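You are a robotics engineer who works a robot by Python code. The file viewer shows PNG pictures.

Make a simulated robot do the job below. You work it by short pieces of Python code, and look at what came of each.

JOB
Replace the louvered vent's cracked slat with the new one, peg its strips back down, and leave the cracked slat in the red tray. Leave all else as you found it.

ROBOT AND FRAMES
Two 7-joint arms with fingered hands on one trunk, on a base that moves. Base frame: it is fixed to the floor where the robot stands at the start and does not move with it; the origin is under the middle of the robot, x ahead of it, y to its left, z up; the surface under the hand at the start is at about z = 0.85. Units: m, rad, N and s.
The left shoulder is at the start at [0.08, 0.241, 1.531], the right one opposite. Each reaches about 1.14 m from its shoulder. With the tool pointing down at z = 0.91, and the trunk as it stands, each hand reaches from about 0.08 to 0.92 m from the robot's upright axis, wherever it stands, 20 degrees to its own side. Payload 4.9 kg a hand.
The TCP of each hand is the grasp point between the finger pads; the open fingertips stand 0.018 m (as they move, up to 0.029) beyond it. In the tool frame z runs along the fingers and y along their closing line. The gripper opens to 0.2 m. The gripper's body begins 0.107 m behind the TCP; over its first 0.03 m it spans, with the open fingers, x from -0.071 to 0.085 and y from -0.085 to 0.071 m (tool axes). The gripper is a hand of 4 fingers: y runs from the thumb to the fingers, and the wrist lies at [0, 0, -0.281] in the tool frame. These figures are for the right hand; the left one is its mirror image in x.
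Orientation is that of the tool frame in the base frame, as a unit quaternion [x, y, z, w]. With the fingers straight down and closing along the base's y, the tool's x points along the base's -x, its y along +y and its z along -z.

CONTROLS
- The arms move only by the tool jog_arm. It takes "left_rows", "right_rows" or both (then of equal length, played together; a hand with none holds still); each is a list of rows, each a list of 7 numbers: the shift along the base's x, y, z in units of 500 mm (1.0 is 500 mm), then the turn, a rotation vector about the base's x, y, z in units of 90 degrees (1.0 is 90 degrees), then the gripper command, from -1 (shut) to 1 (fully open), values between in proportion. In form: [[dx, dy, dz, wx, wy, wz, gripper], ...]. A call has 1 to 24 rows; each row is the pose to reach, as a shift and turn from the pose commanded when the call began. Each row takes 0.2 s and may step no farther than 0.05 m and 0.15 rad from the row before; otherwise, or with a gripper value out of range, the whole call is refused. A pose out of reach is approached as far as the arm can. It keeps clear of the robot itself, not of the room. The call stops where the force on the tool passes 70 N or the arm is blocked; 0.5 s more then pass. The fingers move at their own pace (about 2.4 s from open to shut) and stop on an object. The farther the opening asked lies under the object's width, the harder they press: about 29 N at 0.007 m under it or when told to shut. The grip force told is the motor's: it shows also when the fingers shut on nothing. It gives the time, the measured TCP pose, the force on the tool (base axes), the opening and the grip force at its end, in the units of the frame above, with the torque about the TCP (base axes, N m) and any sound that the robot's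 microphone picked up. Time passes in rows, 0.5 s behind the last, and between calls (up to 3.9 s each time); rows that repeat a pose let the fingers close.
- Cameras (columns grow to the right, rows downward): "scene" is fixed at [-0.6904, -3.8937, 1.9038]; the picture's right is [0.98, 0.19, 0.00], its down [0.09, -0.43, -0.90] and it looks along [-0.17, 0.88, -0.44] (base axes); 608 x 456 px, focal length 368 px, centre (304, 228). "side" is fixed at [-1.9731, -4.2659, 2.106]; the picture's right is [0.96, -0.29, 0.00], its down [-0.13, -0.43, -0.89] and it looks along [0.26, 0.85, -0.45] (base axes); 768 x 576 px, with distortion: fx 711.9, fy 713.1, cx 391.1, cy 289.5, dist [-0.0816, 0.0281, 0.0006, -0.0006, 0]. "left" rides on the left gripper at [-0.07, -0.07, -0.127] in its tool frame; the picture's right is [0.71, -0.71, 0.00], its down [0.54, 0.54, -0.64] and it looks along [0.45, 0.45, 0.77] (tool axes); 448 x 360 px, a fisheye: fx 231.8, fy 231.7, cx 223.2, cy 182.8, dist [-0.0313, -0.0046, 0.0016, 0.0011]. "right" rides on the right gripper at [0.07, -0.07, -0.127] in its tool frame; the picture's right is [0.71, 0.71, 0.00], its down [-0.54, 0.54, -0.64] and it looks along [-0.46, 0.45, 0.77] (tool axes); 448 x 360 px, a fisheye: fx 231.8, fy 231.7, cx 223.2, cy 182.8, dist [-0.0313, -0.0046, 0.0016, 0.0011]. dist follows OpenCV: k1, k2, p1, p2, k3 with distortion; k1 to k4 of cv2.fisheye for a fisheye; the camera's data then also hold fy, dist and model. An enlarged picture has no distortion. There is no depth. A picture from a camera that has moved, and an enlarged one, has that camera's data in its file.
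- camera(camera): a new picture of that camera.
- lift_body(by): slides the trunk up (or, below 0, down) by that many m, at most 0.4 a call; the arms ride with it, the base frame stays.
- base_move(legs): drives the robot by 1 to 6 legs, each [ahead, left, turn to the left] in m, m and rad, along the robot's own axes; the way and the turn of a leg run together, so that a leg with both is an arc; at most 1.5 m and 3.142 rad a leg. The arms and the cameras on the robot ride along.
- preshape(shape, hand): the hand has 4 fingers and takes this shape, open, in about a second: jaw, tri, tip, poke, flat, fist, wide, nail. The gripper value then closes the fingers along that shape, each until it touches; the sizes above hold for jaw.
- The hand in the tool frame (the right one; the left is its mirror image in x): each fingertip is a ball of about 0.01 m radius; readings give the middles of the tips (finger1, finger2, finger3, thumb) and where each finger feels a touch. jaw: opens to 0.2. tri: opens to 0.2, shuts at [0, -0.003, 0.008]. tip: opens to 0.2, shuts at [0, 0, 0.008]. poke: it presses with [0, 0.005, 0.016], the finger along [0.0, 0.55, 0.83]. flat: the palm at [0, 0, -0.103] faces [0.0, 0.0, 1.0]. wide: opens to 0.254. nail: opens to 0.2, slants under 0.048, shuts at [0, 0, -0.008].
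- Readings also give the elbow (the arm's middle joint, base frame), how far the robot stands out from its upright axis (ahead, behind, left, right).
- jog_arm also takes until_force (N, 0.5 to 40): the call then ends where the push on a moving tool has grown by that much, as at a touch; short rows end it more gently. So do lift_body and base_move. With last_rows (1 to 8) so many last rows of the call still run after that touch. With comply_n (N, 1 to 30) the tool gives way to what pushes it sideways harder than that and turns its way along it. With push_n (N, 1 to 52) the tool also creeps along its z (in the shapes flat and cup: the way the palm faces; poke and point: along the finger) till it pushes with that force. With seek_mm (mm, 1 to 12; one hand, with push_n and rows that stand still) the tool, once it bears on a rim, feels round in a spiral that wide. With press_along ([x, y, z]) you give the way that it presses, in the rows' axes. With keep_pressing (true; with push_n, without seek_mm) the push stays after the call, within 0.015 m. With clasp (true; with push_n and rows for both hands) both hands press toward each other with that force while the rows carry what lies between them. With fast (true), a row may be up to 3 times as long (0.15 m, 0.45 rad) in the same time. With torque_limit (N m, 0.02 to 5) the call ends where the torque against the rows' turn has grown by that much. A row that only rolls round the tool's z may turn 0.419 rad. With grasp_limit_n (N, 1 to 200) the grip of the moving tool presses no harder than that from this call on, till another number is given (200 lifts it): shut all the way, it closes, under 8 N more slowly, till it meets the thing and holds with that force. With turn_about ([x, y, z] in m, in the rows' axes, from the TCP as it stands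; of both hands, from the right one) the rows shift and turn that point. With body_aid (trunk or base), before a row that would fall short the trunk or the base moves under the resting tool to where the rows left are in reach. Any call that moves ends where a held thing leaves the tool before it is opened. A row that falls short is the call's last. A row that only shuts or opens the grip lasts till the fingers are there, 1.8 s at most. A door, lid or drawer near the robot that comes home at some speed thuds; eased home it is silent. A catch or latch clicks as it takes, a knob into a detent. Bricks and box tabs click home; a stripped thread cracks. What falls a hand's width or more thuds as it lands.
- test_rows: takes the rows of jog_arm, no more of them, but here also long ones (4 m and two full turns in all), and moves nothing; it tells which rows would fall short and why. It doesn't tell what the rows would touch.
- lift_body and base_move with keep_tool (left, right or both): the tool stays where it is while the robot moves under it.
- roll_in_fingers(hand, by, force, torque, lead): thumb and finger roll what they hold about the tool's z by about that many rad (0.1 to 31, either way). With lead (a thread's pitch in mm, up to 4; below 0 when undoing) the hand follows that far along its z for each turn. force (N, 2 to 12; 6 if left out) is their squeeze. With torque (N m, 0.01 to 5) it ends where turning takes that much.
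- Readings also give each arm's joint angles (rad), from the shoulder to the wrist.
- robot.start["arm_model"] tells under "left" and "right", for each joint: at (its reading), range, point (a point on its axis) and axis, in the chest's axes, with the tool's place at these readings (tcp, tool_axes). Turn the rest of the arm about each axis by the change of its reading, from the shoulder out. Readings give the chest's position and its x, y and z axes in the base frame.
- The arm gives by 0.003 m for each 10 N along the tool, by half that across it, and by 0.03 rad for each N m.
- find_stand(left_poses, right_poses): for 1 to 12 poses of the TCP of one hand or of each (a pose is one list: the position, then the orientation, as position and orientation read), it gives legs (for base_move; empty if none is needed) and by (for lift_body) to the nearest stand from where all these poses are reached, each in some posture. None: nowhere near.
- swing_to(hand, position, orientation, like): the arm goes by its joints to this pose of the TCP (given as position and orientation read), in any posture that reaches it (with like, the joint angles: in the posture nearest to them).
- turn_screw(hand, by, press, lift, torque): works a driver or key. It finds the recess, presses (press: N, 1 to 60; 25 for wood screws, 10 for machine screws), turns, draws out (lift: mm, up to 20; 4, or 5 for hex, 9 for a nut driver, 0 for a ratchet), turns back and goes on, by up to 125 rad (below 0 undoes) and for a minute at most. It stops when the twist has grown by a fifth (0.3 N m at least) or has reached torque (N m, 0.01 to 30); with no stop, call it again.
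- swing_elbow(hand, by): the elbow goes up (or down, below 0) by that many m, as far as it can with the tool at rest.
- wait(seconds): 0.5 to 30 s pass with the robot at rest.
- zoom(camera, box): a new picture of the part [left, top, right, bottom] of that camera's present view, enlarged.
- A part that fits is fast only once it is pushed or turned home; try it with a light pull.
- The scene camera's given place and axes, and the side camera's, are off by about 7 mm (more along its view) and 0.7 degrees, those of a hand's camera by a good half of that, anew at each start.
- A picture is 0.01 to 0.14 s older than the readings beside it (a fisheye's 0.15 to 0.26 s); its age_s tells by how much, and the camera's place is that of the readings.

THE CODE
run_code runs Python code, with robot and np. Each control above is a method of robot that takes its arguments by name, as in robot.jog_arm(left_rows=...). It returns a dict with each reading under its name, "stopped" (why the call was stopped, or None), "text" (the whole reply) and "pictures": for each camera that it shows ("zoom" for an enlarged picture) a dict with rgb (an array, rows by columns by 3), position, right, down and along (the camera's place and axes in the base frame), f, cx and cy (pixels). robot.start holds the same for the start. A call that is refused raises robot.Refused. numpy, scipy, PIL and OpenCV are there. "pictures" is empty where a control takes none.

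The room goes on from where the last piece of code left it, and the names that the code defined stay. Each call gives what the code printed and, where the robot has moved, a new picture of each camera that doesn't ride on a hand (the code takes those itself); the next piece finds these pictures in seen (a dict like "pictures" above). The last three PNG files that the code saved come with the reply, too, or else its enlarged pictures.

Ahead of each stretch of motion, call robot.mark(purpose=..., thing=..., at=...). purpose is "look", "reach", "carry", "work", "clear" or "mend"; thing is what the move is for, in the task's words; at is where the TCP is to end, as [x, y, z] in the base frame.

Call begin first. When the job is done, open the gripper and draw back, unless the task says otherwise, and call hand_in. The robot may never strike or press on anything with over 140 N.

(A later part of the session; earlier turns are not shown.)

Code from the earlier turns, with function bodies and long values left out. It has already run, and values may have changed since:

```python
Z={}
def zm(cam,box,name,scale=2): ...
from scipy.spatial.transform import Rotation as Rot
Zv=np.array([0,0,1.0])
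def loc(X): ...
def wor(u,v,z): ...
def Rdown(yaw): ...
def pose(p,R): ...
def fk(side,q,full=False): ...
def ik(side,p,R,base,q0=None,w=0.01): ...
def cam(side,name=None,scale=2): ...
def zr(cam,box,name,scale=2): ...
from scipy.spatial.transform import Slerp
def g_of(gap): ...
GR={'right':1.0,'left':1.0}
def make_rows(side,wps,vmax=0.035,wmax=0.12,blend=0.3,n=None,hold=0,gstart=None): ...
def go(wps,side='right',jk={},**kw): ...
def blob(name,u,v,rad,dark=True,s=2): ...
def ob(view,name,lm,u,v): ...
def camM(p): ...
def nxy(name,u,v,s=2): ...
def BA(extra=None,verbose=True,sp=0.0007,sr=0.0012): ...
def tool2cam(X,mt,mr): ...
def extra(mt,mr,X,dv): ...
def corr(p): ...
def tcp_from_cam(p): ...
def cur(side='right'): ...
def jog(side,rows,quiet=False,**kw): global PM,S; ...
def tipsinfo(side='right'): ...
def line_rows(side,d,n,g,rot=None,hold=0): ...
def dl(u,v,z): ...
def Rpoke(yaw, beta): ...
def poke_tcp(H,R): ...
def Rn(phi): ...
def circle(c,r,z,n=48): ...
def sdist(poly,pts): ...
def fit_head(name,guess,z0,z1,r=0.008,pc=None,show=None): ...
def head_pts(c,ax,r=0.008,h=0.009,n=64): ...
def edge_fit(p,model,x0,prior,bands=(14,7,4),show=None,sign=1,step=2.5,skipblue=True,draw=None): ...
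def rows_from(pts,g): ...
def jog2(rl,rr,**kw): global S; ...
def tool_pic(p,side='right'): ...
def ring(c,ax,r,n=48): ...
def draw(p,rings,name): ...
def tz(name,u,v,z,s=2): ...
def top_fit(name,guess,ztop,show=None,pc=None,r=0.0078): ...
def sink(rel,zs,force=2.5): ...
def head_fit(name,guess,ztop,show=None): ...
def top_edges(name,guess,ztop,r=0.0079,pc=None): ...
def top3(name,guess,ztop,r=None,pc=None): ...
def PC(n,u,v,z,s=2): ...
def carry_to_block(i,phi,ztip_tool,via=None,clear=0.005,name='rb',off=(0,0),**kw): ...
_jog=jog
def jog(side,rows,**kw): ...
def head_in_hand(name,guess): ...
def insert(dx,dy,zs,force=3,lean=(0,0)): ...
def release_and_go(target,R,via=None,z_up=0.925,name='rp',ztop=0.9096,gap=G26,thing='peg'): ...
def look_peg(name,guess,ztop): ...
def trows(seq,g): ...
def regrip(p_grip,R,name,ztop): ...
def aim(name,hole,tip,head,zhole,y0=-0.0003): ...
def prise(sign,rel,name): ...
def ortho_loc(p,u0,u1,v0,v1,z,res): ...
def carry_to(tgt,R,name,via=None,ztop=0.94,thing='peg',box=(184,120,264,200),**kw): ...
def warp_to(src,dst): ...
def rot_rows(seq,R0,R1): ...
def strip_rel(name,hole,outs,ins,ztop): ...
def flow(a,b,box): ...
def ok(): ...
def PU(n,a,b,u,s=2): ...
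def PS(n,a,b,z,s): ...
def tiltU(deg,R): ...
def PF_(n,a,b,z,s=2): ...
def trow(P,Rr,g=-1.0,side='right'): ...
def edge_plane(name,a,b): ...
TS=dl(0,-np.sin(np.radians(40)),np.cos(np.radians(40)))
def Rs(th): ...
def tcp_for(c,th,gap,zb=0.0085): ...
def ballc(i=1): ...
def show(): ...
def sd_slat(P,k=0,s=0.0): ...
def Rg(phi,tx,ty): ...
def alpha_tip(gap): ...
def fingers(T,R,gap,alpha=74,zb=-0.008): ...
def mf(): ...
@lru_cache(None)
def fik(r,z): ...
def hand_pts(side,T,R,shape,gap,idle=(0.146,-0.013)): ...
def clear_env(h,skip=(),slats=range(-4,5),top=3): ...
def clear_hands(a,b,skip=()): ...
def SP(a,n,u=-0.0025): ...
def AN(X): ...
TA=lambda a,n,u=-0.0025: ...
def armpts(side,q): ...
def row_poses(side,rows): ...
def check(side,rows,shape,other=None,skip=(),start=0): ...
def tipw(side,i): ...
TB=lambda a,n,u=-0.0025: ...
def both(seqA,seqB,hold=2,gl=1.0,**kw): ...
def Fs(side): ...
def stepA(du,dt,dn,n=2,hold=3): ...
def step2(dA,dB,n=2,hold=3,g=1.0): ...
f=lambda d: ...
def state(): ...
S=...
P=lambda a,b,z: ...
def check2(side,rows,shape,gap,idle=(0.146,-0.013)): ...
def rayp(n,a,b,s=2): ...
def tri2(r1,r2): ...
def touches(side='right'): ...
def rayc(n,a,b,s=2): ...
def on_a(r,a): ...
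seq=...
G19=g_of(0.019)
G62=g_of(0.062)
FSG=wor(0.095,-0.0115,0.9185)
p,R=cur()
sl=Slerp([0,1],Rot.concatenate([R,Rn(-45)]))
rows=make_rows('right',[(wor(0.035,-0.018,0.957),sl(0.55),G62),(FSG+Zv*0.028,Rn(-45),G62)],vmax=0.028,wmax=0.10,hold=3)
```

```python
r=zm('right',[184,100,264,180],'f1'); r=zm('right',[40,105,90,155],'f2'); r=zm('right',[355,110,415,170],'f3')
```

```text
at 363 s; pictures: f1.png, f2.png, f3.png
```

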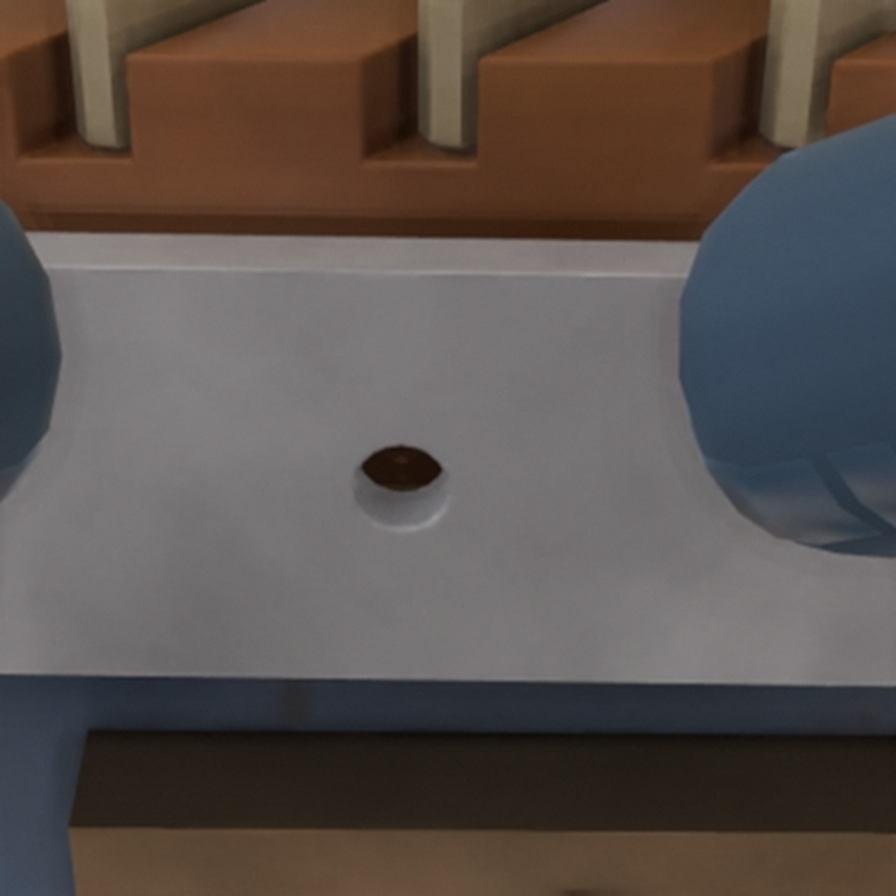

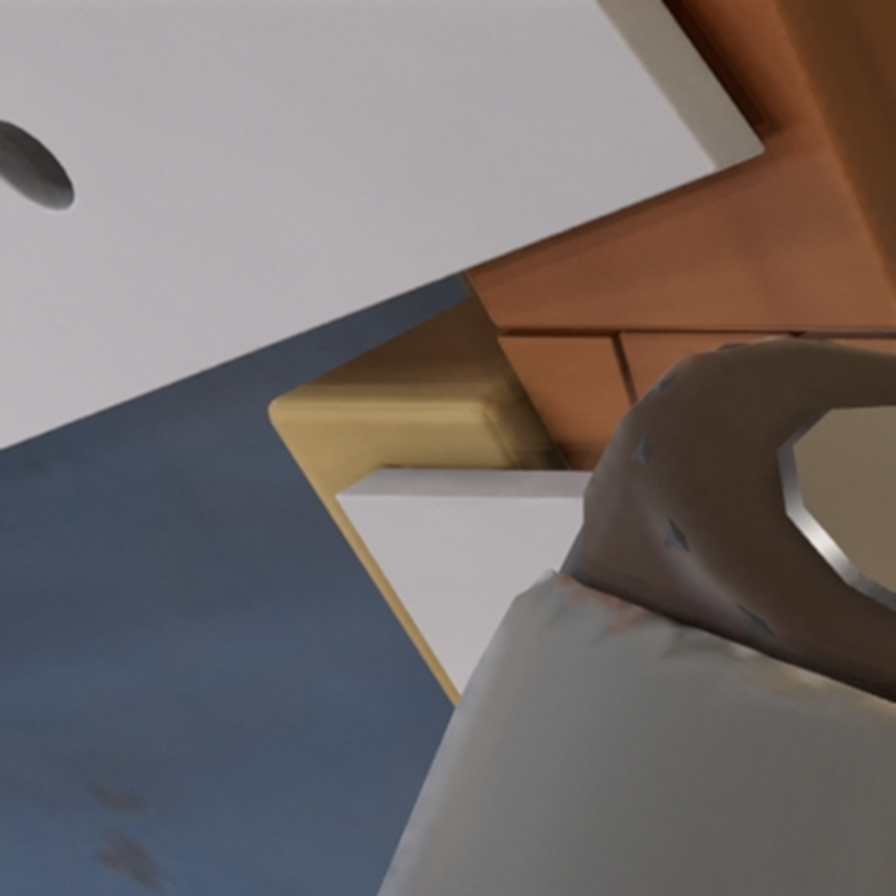

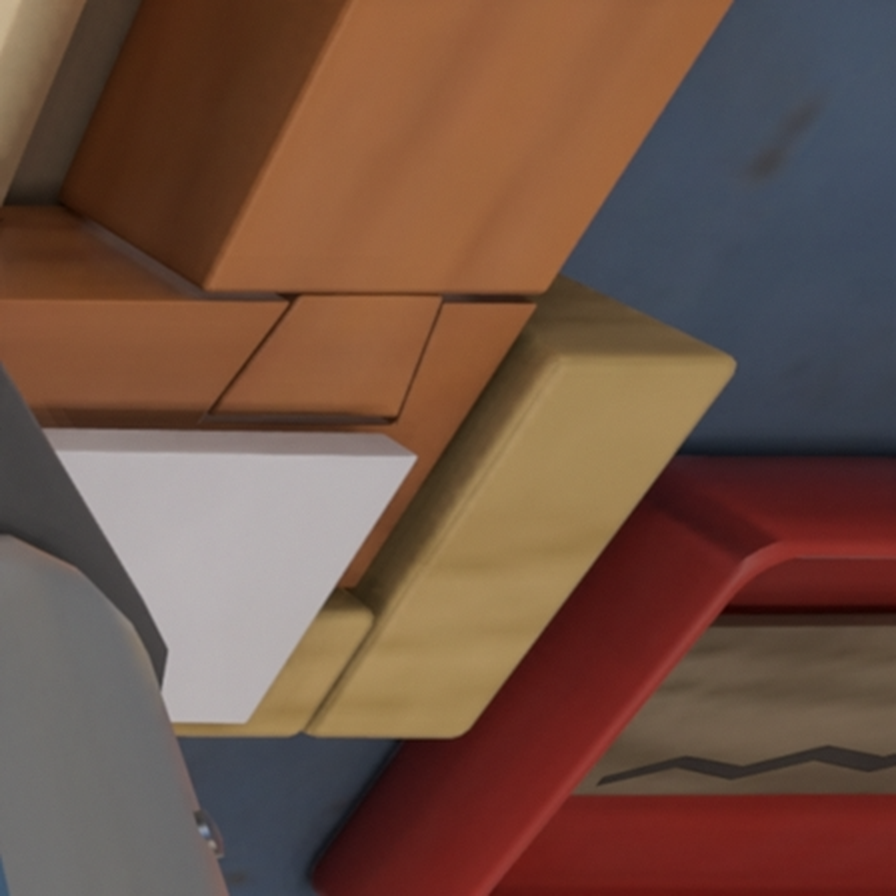

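```python
print('tcp cam',loc(tcp_from_cam(Z['f1'])[0]),'cmd',loc(cur()[0]))
print('hole',PC('f1',402,488,0.9035),'inner top',PC('f1',50,269,0.9035),PC('f1',680,277,0.9035),'inner bottom',PC('f1',360,236,0.8995),'outer',PC('f1',0,673,0.9035),PC('f1',890,686,0.9035))
print('stile inner',PC('f1',130,57,0.8965),PC('f1',715,62,0.8965),'slot k mouth',PC('f1',708,163,0.8965),'k-1',PC('f1',363,160,0.8965),PC('f1',478,162,0.8965))
print('R: strip corner top',PC('f2',335,495,0.9035),'bottom',PC('f2',385,468,0.8995),'stile corner',PC('f2',498,336,0.8965),'block inner top',PC('f2',482,404,0.8995))
print('L: strip corners',PC('f3',417,456,0.9035),PC('f3',247,722,0.9035),'stile corner',PC('f3',533,304,0.8965),'block',PC('f3',553,360,0.8995),PC('f3',375,615,0.8995),PC('f3',305,735,0.8995))
```

```text
tcp cam [ 0.0939 -0.0111  0.9474] cmd [ 0.0948 -0.0113  0.9465]
hole [ 0.0927 -0.0098  0.9035] inner top [ 0.0743 -0.0358  0.9035] [0.0747 0.0111 0.9035] inner bottom [ 0.0734 -0.0129  0.8995] outer [ 0.1105 -0.0436  0.9035] [0.1114 0.0312 0.9035]
stile inner [ 0.061  -0.0296  0.8965] [0.0612 0.0132 0.8965] slot k mouth [0.0688 0.0133 0.8965] k-1 [ 0.0687 -0.0127  0.8965] [ 0.0688 -0.004   0.8965]
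R: strip corner top [ 0.0727 -0.1775  0.9035] bottom [ 0.0718 -0.1752  0.8995] stile corner [ 0.0606 -0.1605  0.8965] block inner top [ 0.0657 -0.1628  0.8995]
L: strip corners [0.076  0.1586 0.9035] [0.1125 0.1584 0.9035] stile corner [0.0613 0.1676 0.8965] block [0.0664 0.1708 0.8995] [0.0991 0.1698 0.8995] [0.1173 0.171  0.8995]
at 363 s; pictures: none, as the robot has not moved
```

```python
FSG=wor(0.0922,-0.0100,0.9212)
p,R=cur(); d=FSG-p; dh=d-Zv*d[2]
_jog('right',rows_from([dh*0.6+Zv*d[2]*0.25,dh+Zv*d[2]*0.58,dh+Zv*d[2]*0.86,d,d],G62),grasp_limit_n=7)
if ok():
    _jog('right',rows_from([Zv*0]*2,g_of(0.034)),grasp_limit_n=7); tipsinfo(); touches()
r=zm('right',[184,110,264,190],'f1'); r=zm('side',[566,114,598,138],'a2',1.5); cam('right','a1')
```

```text
t 363.6 | stop None | cmd [ 0.0922 -0.01    0.9212] read [ 0.0907 -0.0093  0.9211] avg [ 0.0913 -0.0103  0.9211] zax [-0.001 -0.002] yaw -44.94 F [ 0.3 -0.6 -0.2] gap 0.0618 gf 0.1
t 364.6 | stop None | cmd [ 0.0922 -0.01    0.9212] read [ 0.0908 -0.0094  0.9214] avg [ 0.0914 -0.0103  0.9214] zax [-0.001 -0.002] yaw -45.05 F [0.  0.  0.7] gap 0.044 gf 6.3
  tips [[0.0308, -0.0026, 0.0075], [-0.0025, 0.0292, 0.0074], [-0.0298, 0.003, 0.0064], [0.0, -0.03, 0.007]] {'left_mean force': [-0.04, 0.18, 0.01], 'right_mean force': [-0.12, 0.19, 0.15], 'right_touch': [[0.0286, 0.0032, 0.018], [0.003, 0.0281, 0.0175], [-0.0273, -0.0028, 0.018], [-0.0051, -0.0308, 0.0179]]}
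  touch [[0.0729, 0.0131, 0.9034], [0.1086, 0.0126, 0.9038], [0.1081, -0.0307, 0.9034], [0.0726, -0.0348, 0.9036]]
at 365 s; pictures: scene, side, f1.png, a2.png, a1.png
```

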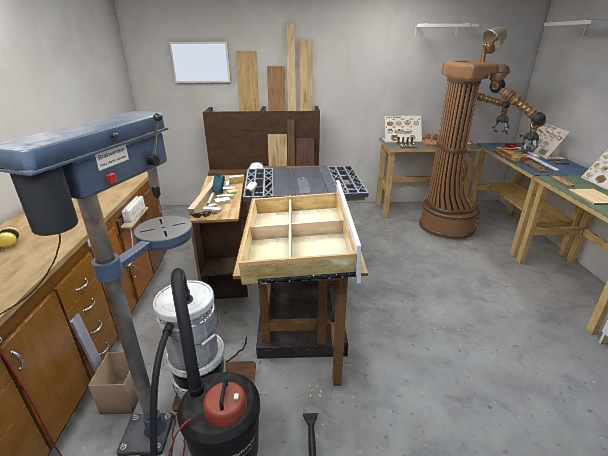

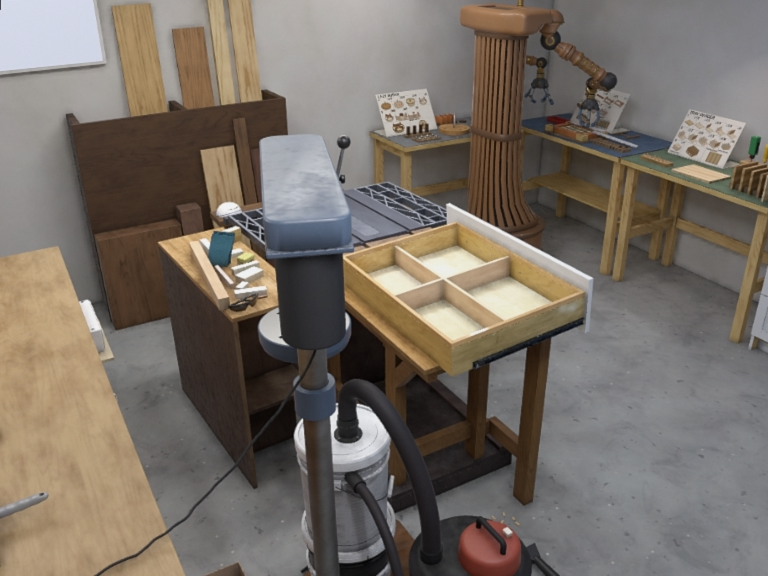

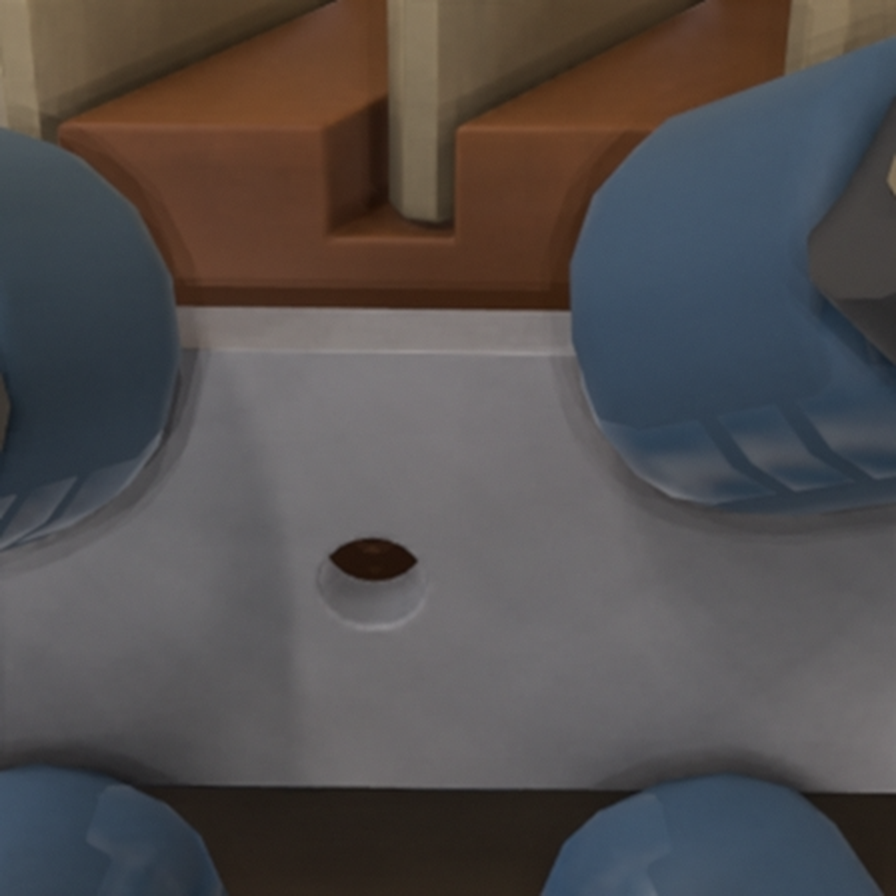

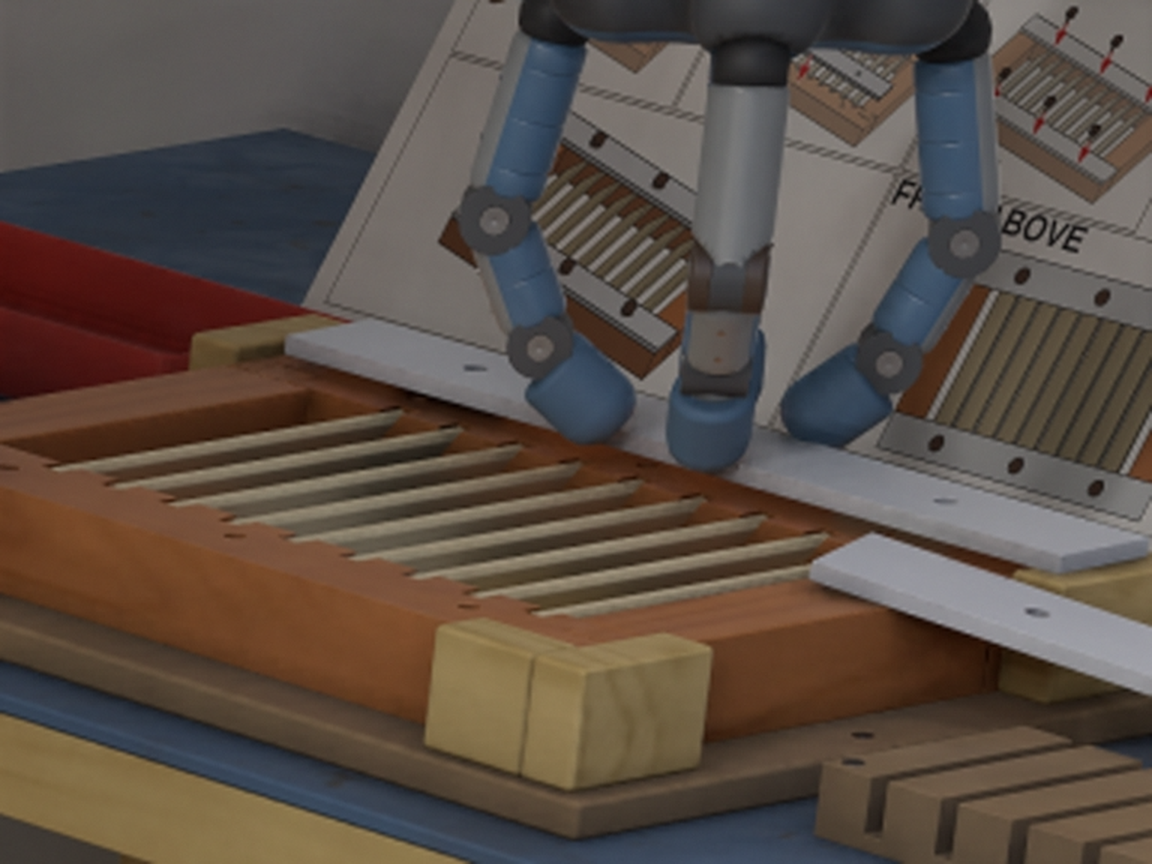

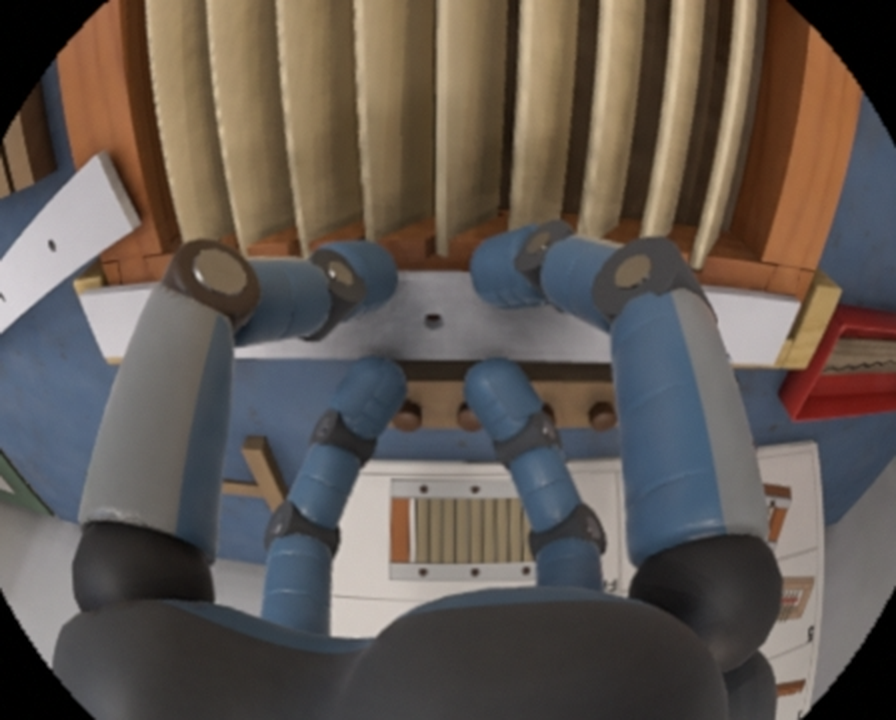

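```python
import inspect
print(GR, loc(cur('right')[0]))
a=cam('right','r0'); b=zm('side',[555,100,625,156],'s0',1); 
```

```text
{'right': -0.6599999999999999, 'left': -0.54} [ 0.0922 -0.01    0.9212]
at 365 s; pictures: r0.png, s0.png
```

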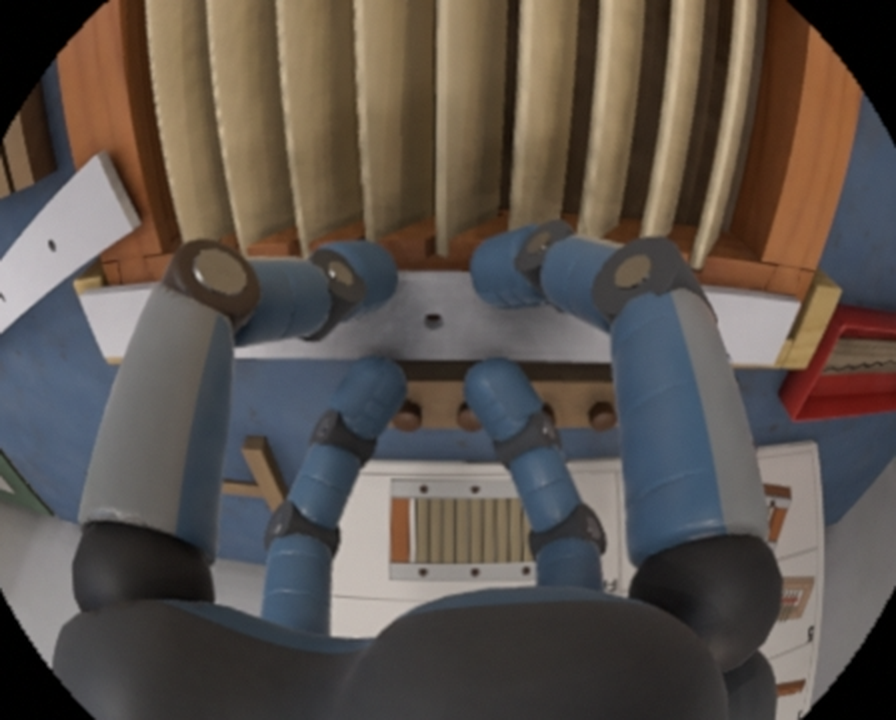

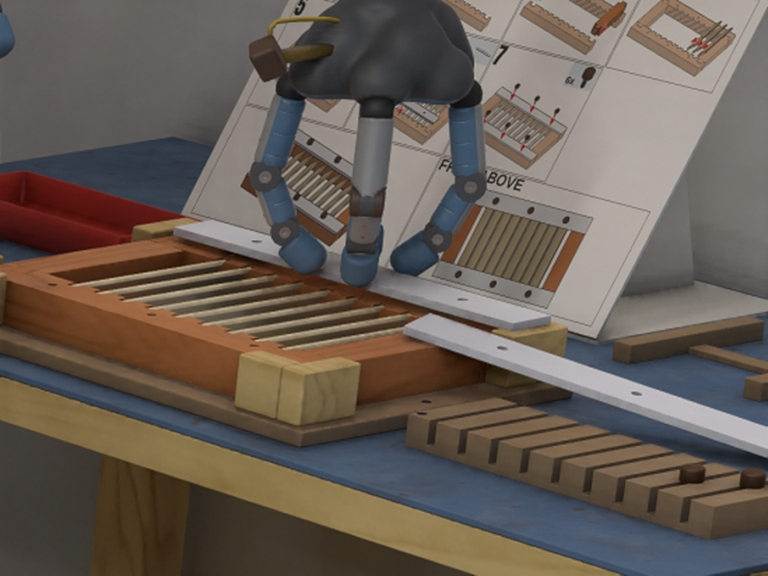

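```python
p,R=cur()
tgt=p+dl(-0.0115,0.0135,0.0005)
robot.mark(purpose='carry',thing='far strip',at=list(tgt))
pts=[dl(-0.0008,0.003,0.0002),dl(-0.003,0.008,0.0004),dl(-0.007,0.012,0.0005),dl(-0.0103,0.0135,0.0005),dl(-0.0115,0.0135,0.0005)]+[dl(-0.0115,0.0135,0.0005)]*2
jog('right',rows_from(pts,GR['right']),until_force=8); touches(); print(S['text'][-400:])
zm('right',[375,120,425,190],'eL',1); zm('right',[30,125,80,185],'eR',1); cam('right','r1')
```

```text
t 366.9 | stop None | cmd [0.0807 0.0035 0.9217] read [0.0791 0.0026 0.9211] avg [0.0807 0.0026 0.9217] zax [ 0.002 -0.001] yaw -44.94 F [ 0.1 -0.2  0. ] gap 0.0439 gf 7.0
  touch [[0.0609, 0.0257, 0.9029], [0.0964, 0.0244, 0.9039], [0.0971, -0.0184, 0.9031], [0.0609, -0.0228, 0.903]]
, -1.874, 1.778, 0.958, -1.428, 0.349]
right_elbow: [0.6497, -0.3287, 1.2864]
right joints allow a turn about the tool's z of: [3.316, -3.665]
trunk travel left (down, up): [-0.55, 0.29]
robot x, y, heading: [0.1646, 0.0429, 0.275]
stands out: [0.66, 0.3, 0.691, 0.57]
chest position: [0.1723, 0.0445, 1.5315]
chest axes: [[0.9622, 0.2722, -0.0041], [-0.2722, 0.9622, -0.0006], [0.0038, 0.0017, 1.0]]
at 367 s; pictures: scene, side, eL.png, eR.png, r1.png
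```

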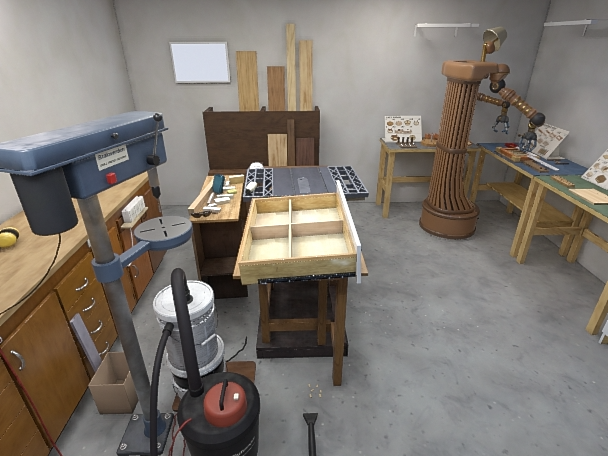

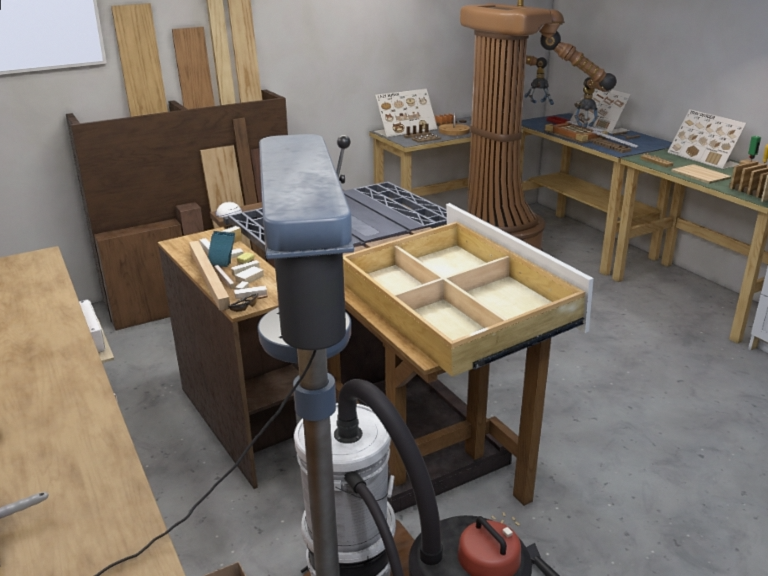

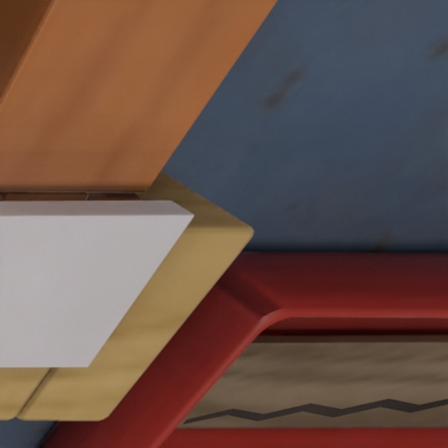

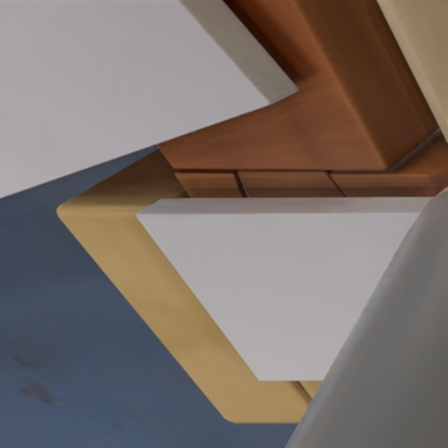

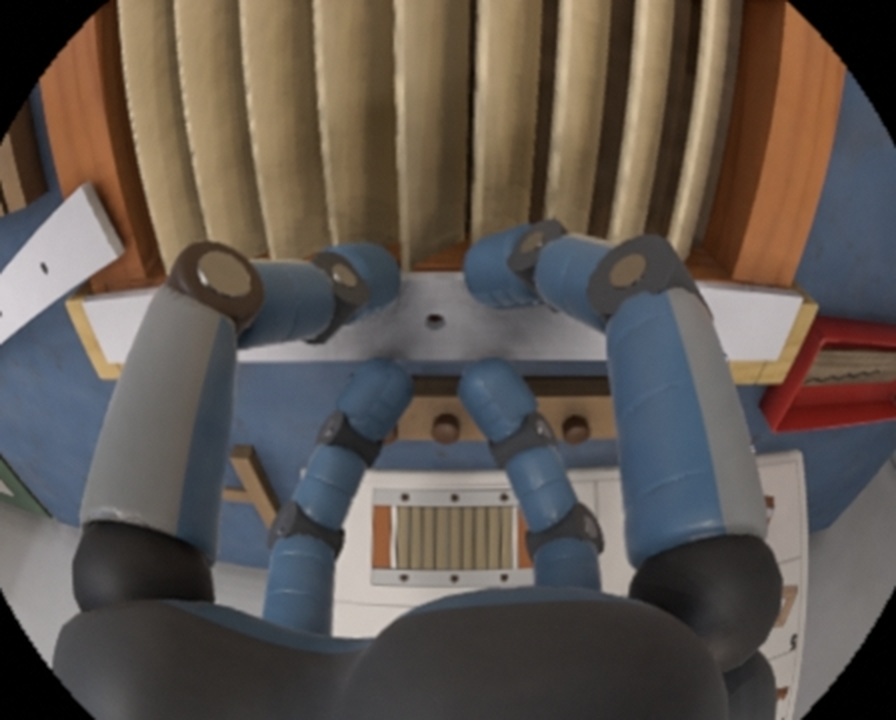

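```python
tc=loc(tcp_from_cam(Z['eL'])[0]); print('tc',tc, 'cur',loc(cur()[0]))
dz=tc[2]-cur()[0][2]
for n,pts in (('eL',[((193,215),0.906),((178,201),0.900),((91,366),0.906),((253,232),0.8995),((108,419),0.8995),((53,368),0.8995),((20,415),0.8995),((150,190),0.8945),((135,195),0.8945)]),
              ('eR',[((138,214),0.906),((160,199),0.900),((260,380),0.906),((58,209),0.8995),((228,420),0.8995),((293,382),0.8995),((176,172),0.8945),((172,168),0.8945)])):
    for (a,b),z in pts: print(n,(a,b),z,PC(n,a,b,z+dz,1).round(4))
a=zm('side',[566,114,598,138],'s1',1); a=zm('side',[585,120,613,141],'s2',1)
```

```text
tc [0.0822 0.0026 0.9222] cur [0.0807 0.003  0.9217]
eL (193, 215) 0.906 [0.062  0.168  0.9066]
eL (178, 201) 0.9 [0.0623 0.17   0.9006]
eL (91, 366) 0.906 [0.0983 0.17   0.9066]
eL (253, 232) 0.8995 [0.0693 0.1897 0.9001]
eL (108, 419) 0.8995 [0.1196 0.1908 0.9001]
eL (53, 368) 0.8995 [0.1042 0.1693 0.9001]
eL (20, 415) 0.8995 [0.1184 0.1694 0.9001]
eL (150, 190) 0.8945 [0.0629 0.169  0.8951]
eL (135, 195) 0.8945 [0.064  0.1667 0.8951]
eR (138, 214) 0.906 [ 0.065  -0.1616  0.9066]
eR (160, 199) 0.9 [ 0.0654 -0.1629  0.9006]
eR (260, 380) 0.906 [ 0.1013 -0.1624  0.9066]
eR (58, 209) 0.8995 [ 0.0678 -0.1827  0.9001]
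eR (228, 420) 0.8995 [ 0.1177 -0.1833  0.9001]
eR (293, 382) 0.8995 [ 0.1072 -0.1638  0.9001]
eR (176, 172) 0.8945 [ 0.0631 -0.1628  0.8951]
eR (172, 168) 0.8945 [ 0.0624 -0.163   0.8951]
at 367 s; pictures: s1.png, s2.png
```

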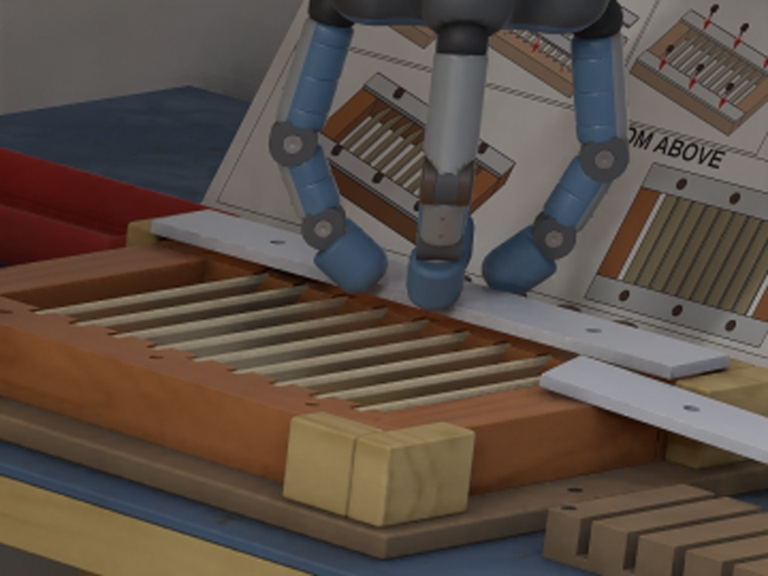

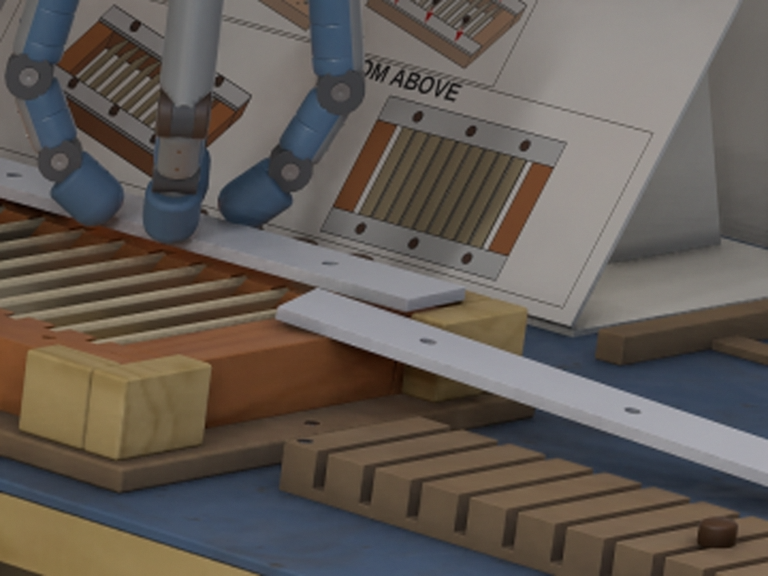

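```python
p,R=cur()
R1=Rot.from_rotvec([0,0,-np.radians(0.85)])*R
d=dl(-0.0033,-0.0006,0)
robot.mark(purpose='carry',thing='far strip',at=list(p+d))
g=GR['right']
jog('right',rot_rows([(d*0.5,0.5,g),(d,1,g),(d,1,g),(d,1,g)],R,R1)); touches()
zm('right',[375,120,425,190],'eL',1); zm('right',[30,125,80,185],'eR',1)
```

```text
t 367.8 | stop None | cmd [0.0774 0.0024 0.9217] read [0.0788 0.001  0.923 ] avg [0.0786 0.0018 0.9227] zax [-0.    -0.004] yaw -45.88 F [-0.5 -0.3 -0.9] gap 0.0439 gf 7.5
  touch [[0.0607, 0.0236, 0.9048], [0.0974, 0.0223, 0.9053], [0.0964, -0.0188, 0.9047], [0.0603, -0.0243, 0.9056]]
at 368 s; pictures: scene, side, eL.png, eR.png
```

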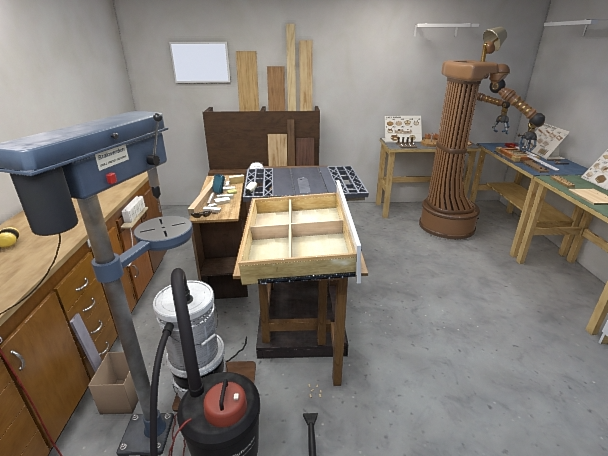

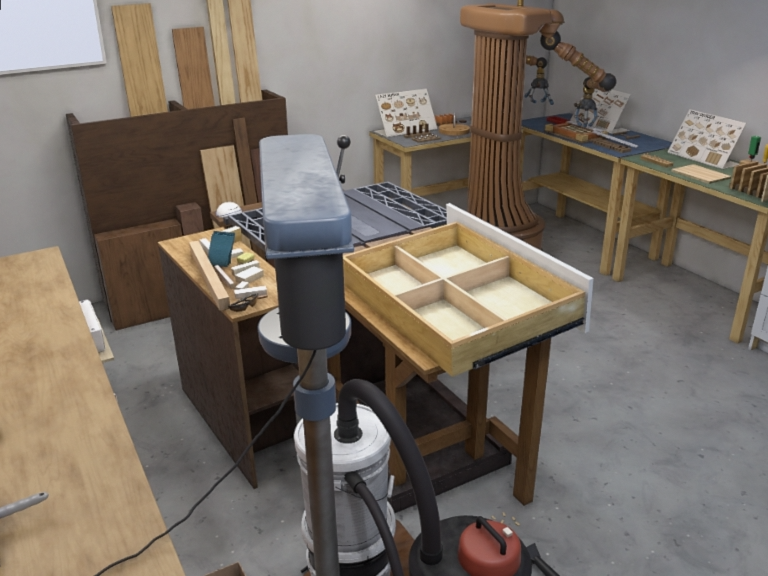

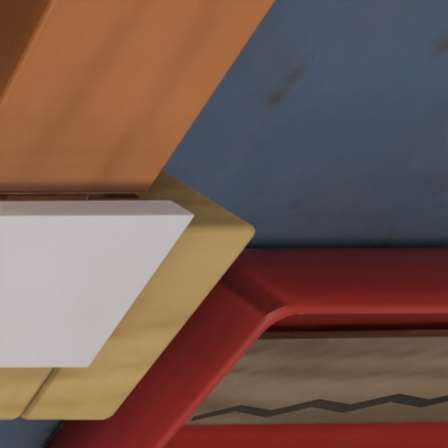

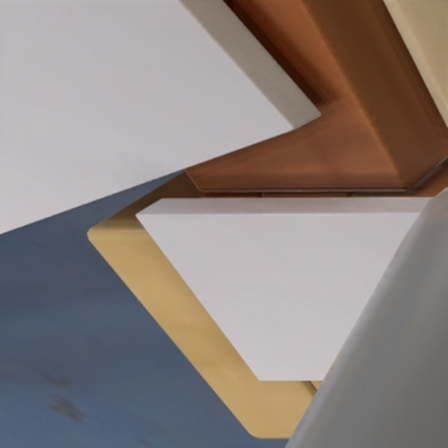

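```python
for n,pts in (('eL',[((193,215),0.906),((178,201),0.900),((91,366),0.906),((255,231),0.8995),((110,418),0.8995),((56,368),0.8995),((22,415),0.8995)]),
              ('eR',[((136,214),0.906),((160,199),0.900),((260,380),0.906),((88,233),0.8995),((254,437),0.8995),((305,382),0.8995)])):
    tc=loc(tcp_from_cam(Z[n])[0]); dz=tc[2]-cur()[0][2]
    for (a,b),z in pts: print(n,(a,b),z,PC(n,a,b,z+dz,1).round(4))
print(dz, loc(cur()[0]))
```

```text
eL (193, 215) 0.906 [0.0606 0.1686 0.9062]
eL (178, 201) 0.9 [0.0609 0.1705 0.9002]
eL (91, 366) 0.906 [0.0969 0.17   0.9062]
eL (255, 231) 0.8995 [0.068  0.1904 0.8997]
eL (110, 418) 0.8995 [0.1182 0.1907 0.8997]
eL (56, 368) 0.8995 [0.1028 0.1698 0.8997]
eL (22, 415) 0.8995 [0.117  0.1695 0.8997]
eR (136, 214) 0.906 [ 0.0592 -0.1628  0.9062]
eR (160, 199) 0.9 [ 0.0596 -0.1637  0.9002]
eR (260, 380) 0.906 [ 0.0957 -0.1637  0.9062]
eR (88, 233) 0.8995 [ 0.0666 -0.1819  0.8997]
eR (254, 437) 0.8995 [ 0.1168 -0.1824  0.8997]
eR (305, 382) 0.8995 [ 0.1016 -0.1627  0.8997]
0.00016349876811627695 [0.078  0.0021 0.9222]
at 368 s; pictures: none, as the robot has not moved
```

```python
p,R=cur()
robot.mark(purpose='carry',thing='far strip',at=list(p+dl(0.0005,0.0003,-0.007)))
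pts=[dl(0,0.0003,-0.002),dl(0,0.0003,-0.004),dl(0.0003,0.0003,-0.0055),dl(0.0005,0.0003,-0.0065),dl(0.0006,0.0003,-0.0073),dl(0.0006,0.0003,-0.008),dl(0.0006,0.0003,-0.008)]
jog('right',rows_from(pts,GR['right']),until_force=1.8); touches()
zm('right',[375,120,425,190],'eL',1); zm('right',[30,125,80,185],'eR',1); zm('right',[190,130,250,190],'eM',1)
```

```text
t 369.4 | stop stopped in row 5 (right hand): the force on the tool changed by as much as was asked; the commanded pose now lies on the row's line, as far along as the tool got | cmd [0.0786 0.0024 0.9142] read [0.0774 0.0016 0.9157] avg [0.0769 0.0023 0.9162] zax [-0.    -0.004] yaw -45.88 F [0.3 0.8 0.3] gap 0.0439 gf 7.3
  touch [[0.0589, 0.0234, 0.898], [0.0949, 0.0233, 0.8974], [0.0951, -0.019, 0.8977], [0.059, -0.0235, 0.8986]]
at 369 s; pictures: scene, side, eL.png, eR.png, eM.png
```

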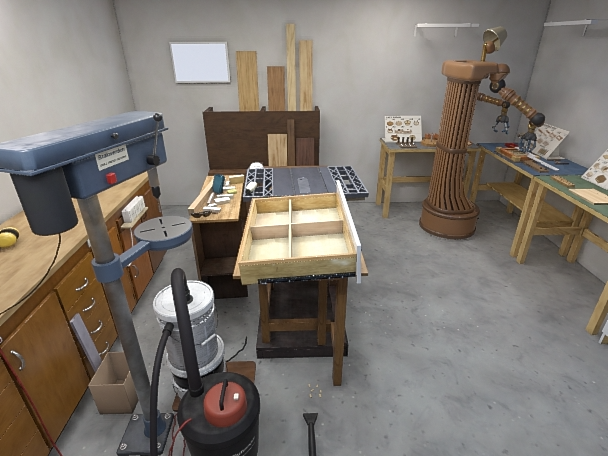

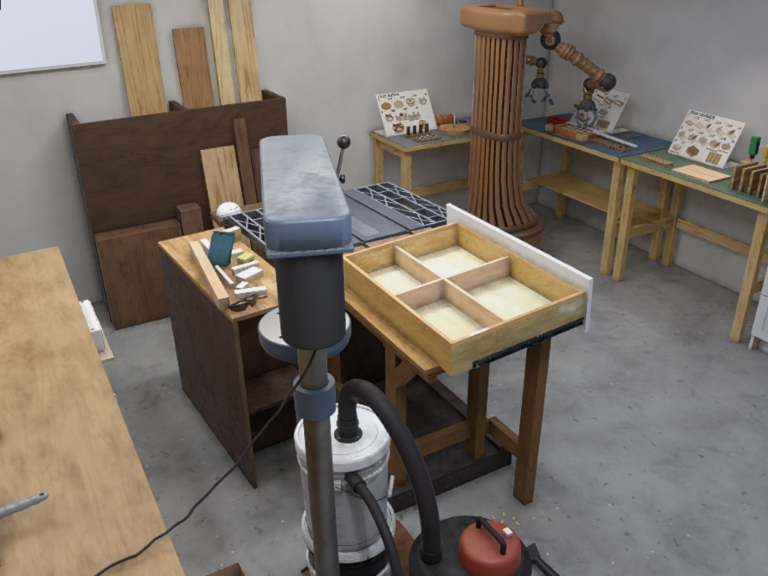

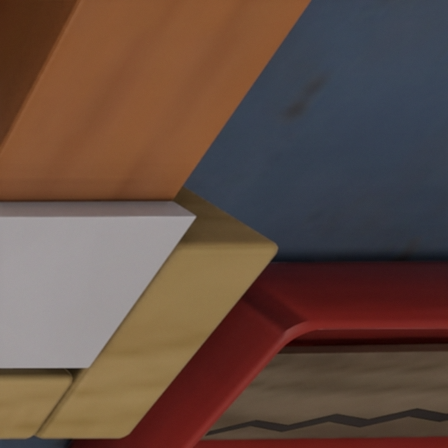

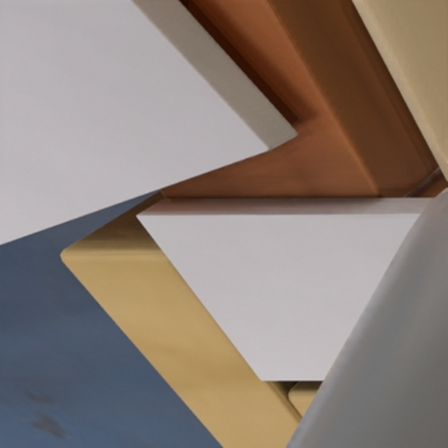

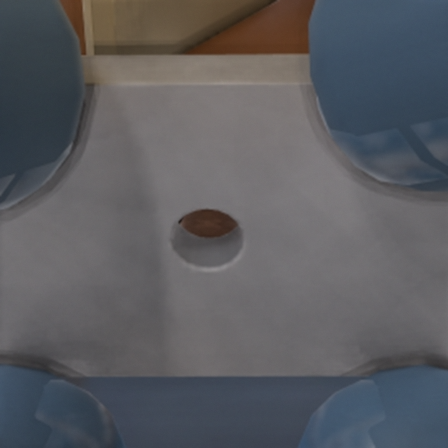

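```python
zm('right',[380,160,398,182],'eL2',2); zm('right',[55,165,73,187],'eR2',2); zm('right',[208,152,228,172],'eM2',2)
for n,pts in (('eL',[((196,216),0.9005),((174,202),0.8945),((90,368),0.9005),((279,248),0.8995),((128,437),0.8995),((76,372),0.8995),((40,435),0.8995),((30,373),0.8995)]),
              ('eR',[((136,214),0.9005),((166,198),0.8945),((261,380),0.9005),((60,255),0.8995),((287,395),0.8995),((310,395),0.8995)])):
    for (a,b),z in pts: print(n,(a,b),z,PC(n,a,b,z+tcp_from_cam(Z[n])[0][2]-0.9157,1).round(4))
print(loc(tcp_from_cam(Z['eL'])[0]))
```

```text
eL (196, 216) 0.9005 [0.0586 0.1685 0.9014]
eL (174, 202) 0.8945 [0.0589 0.1691 0.8954]
eL (90, 368) 0.9005 [0.095  0.1692 0.9014]
eL (279, 248) 0.8995 [0.0663 0.1899 0.9004]
eL (128, 437) 0.8995 [0.1165 0.1904 0.9004]
eL (76, 372) 0.8995 [0.0969 0.1679 0.9004]
eL (40, 435) 0.8995 [0.1156 0.1699 0.9004]
eL (30, 373) 0.8995 [0.0971 0.1582 0.9004]
eR (136, 214) 0.9005 [ 0.0564 -0.1611  0.9014]
eR (166, 198) 0.8945 [ 0.0567 -0.161   0.8954]
eR (261, 380) 0.9005 [ 0.0926 -0.1619  0.9014]
eR (60, 255) 0.8995 [ 0.0649 -0.1813  0.9004]
eR (287, 395) 0.8995 [ 0.0973 -0.1603  0.9004]
eR (310, 395) 0.8995 [ 0.0974 -0.1558  0.9004]
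[0.0764 0.0029 0.9166]
at 369 s; pictures: eL2.png, eR2.png, eM2.png
```

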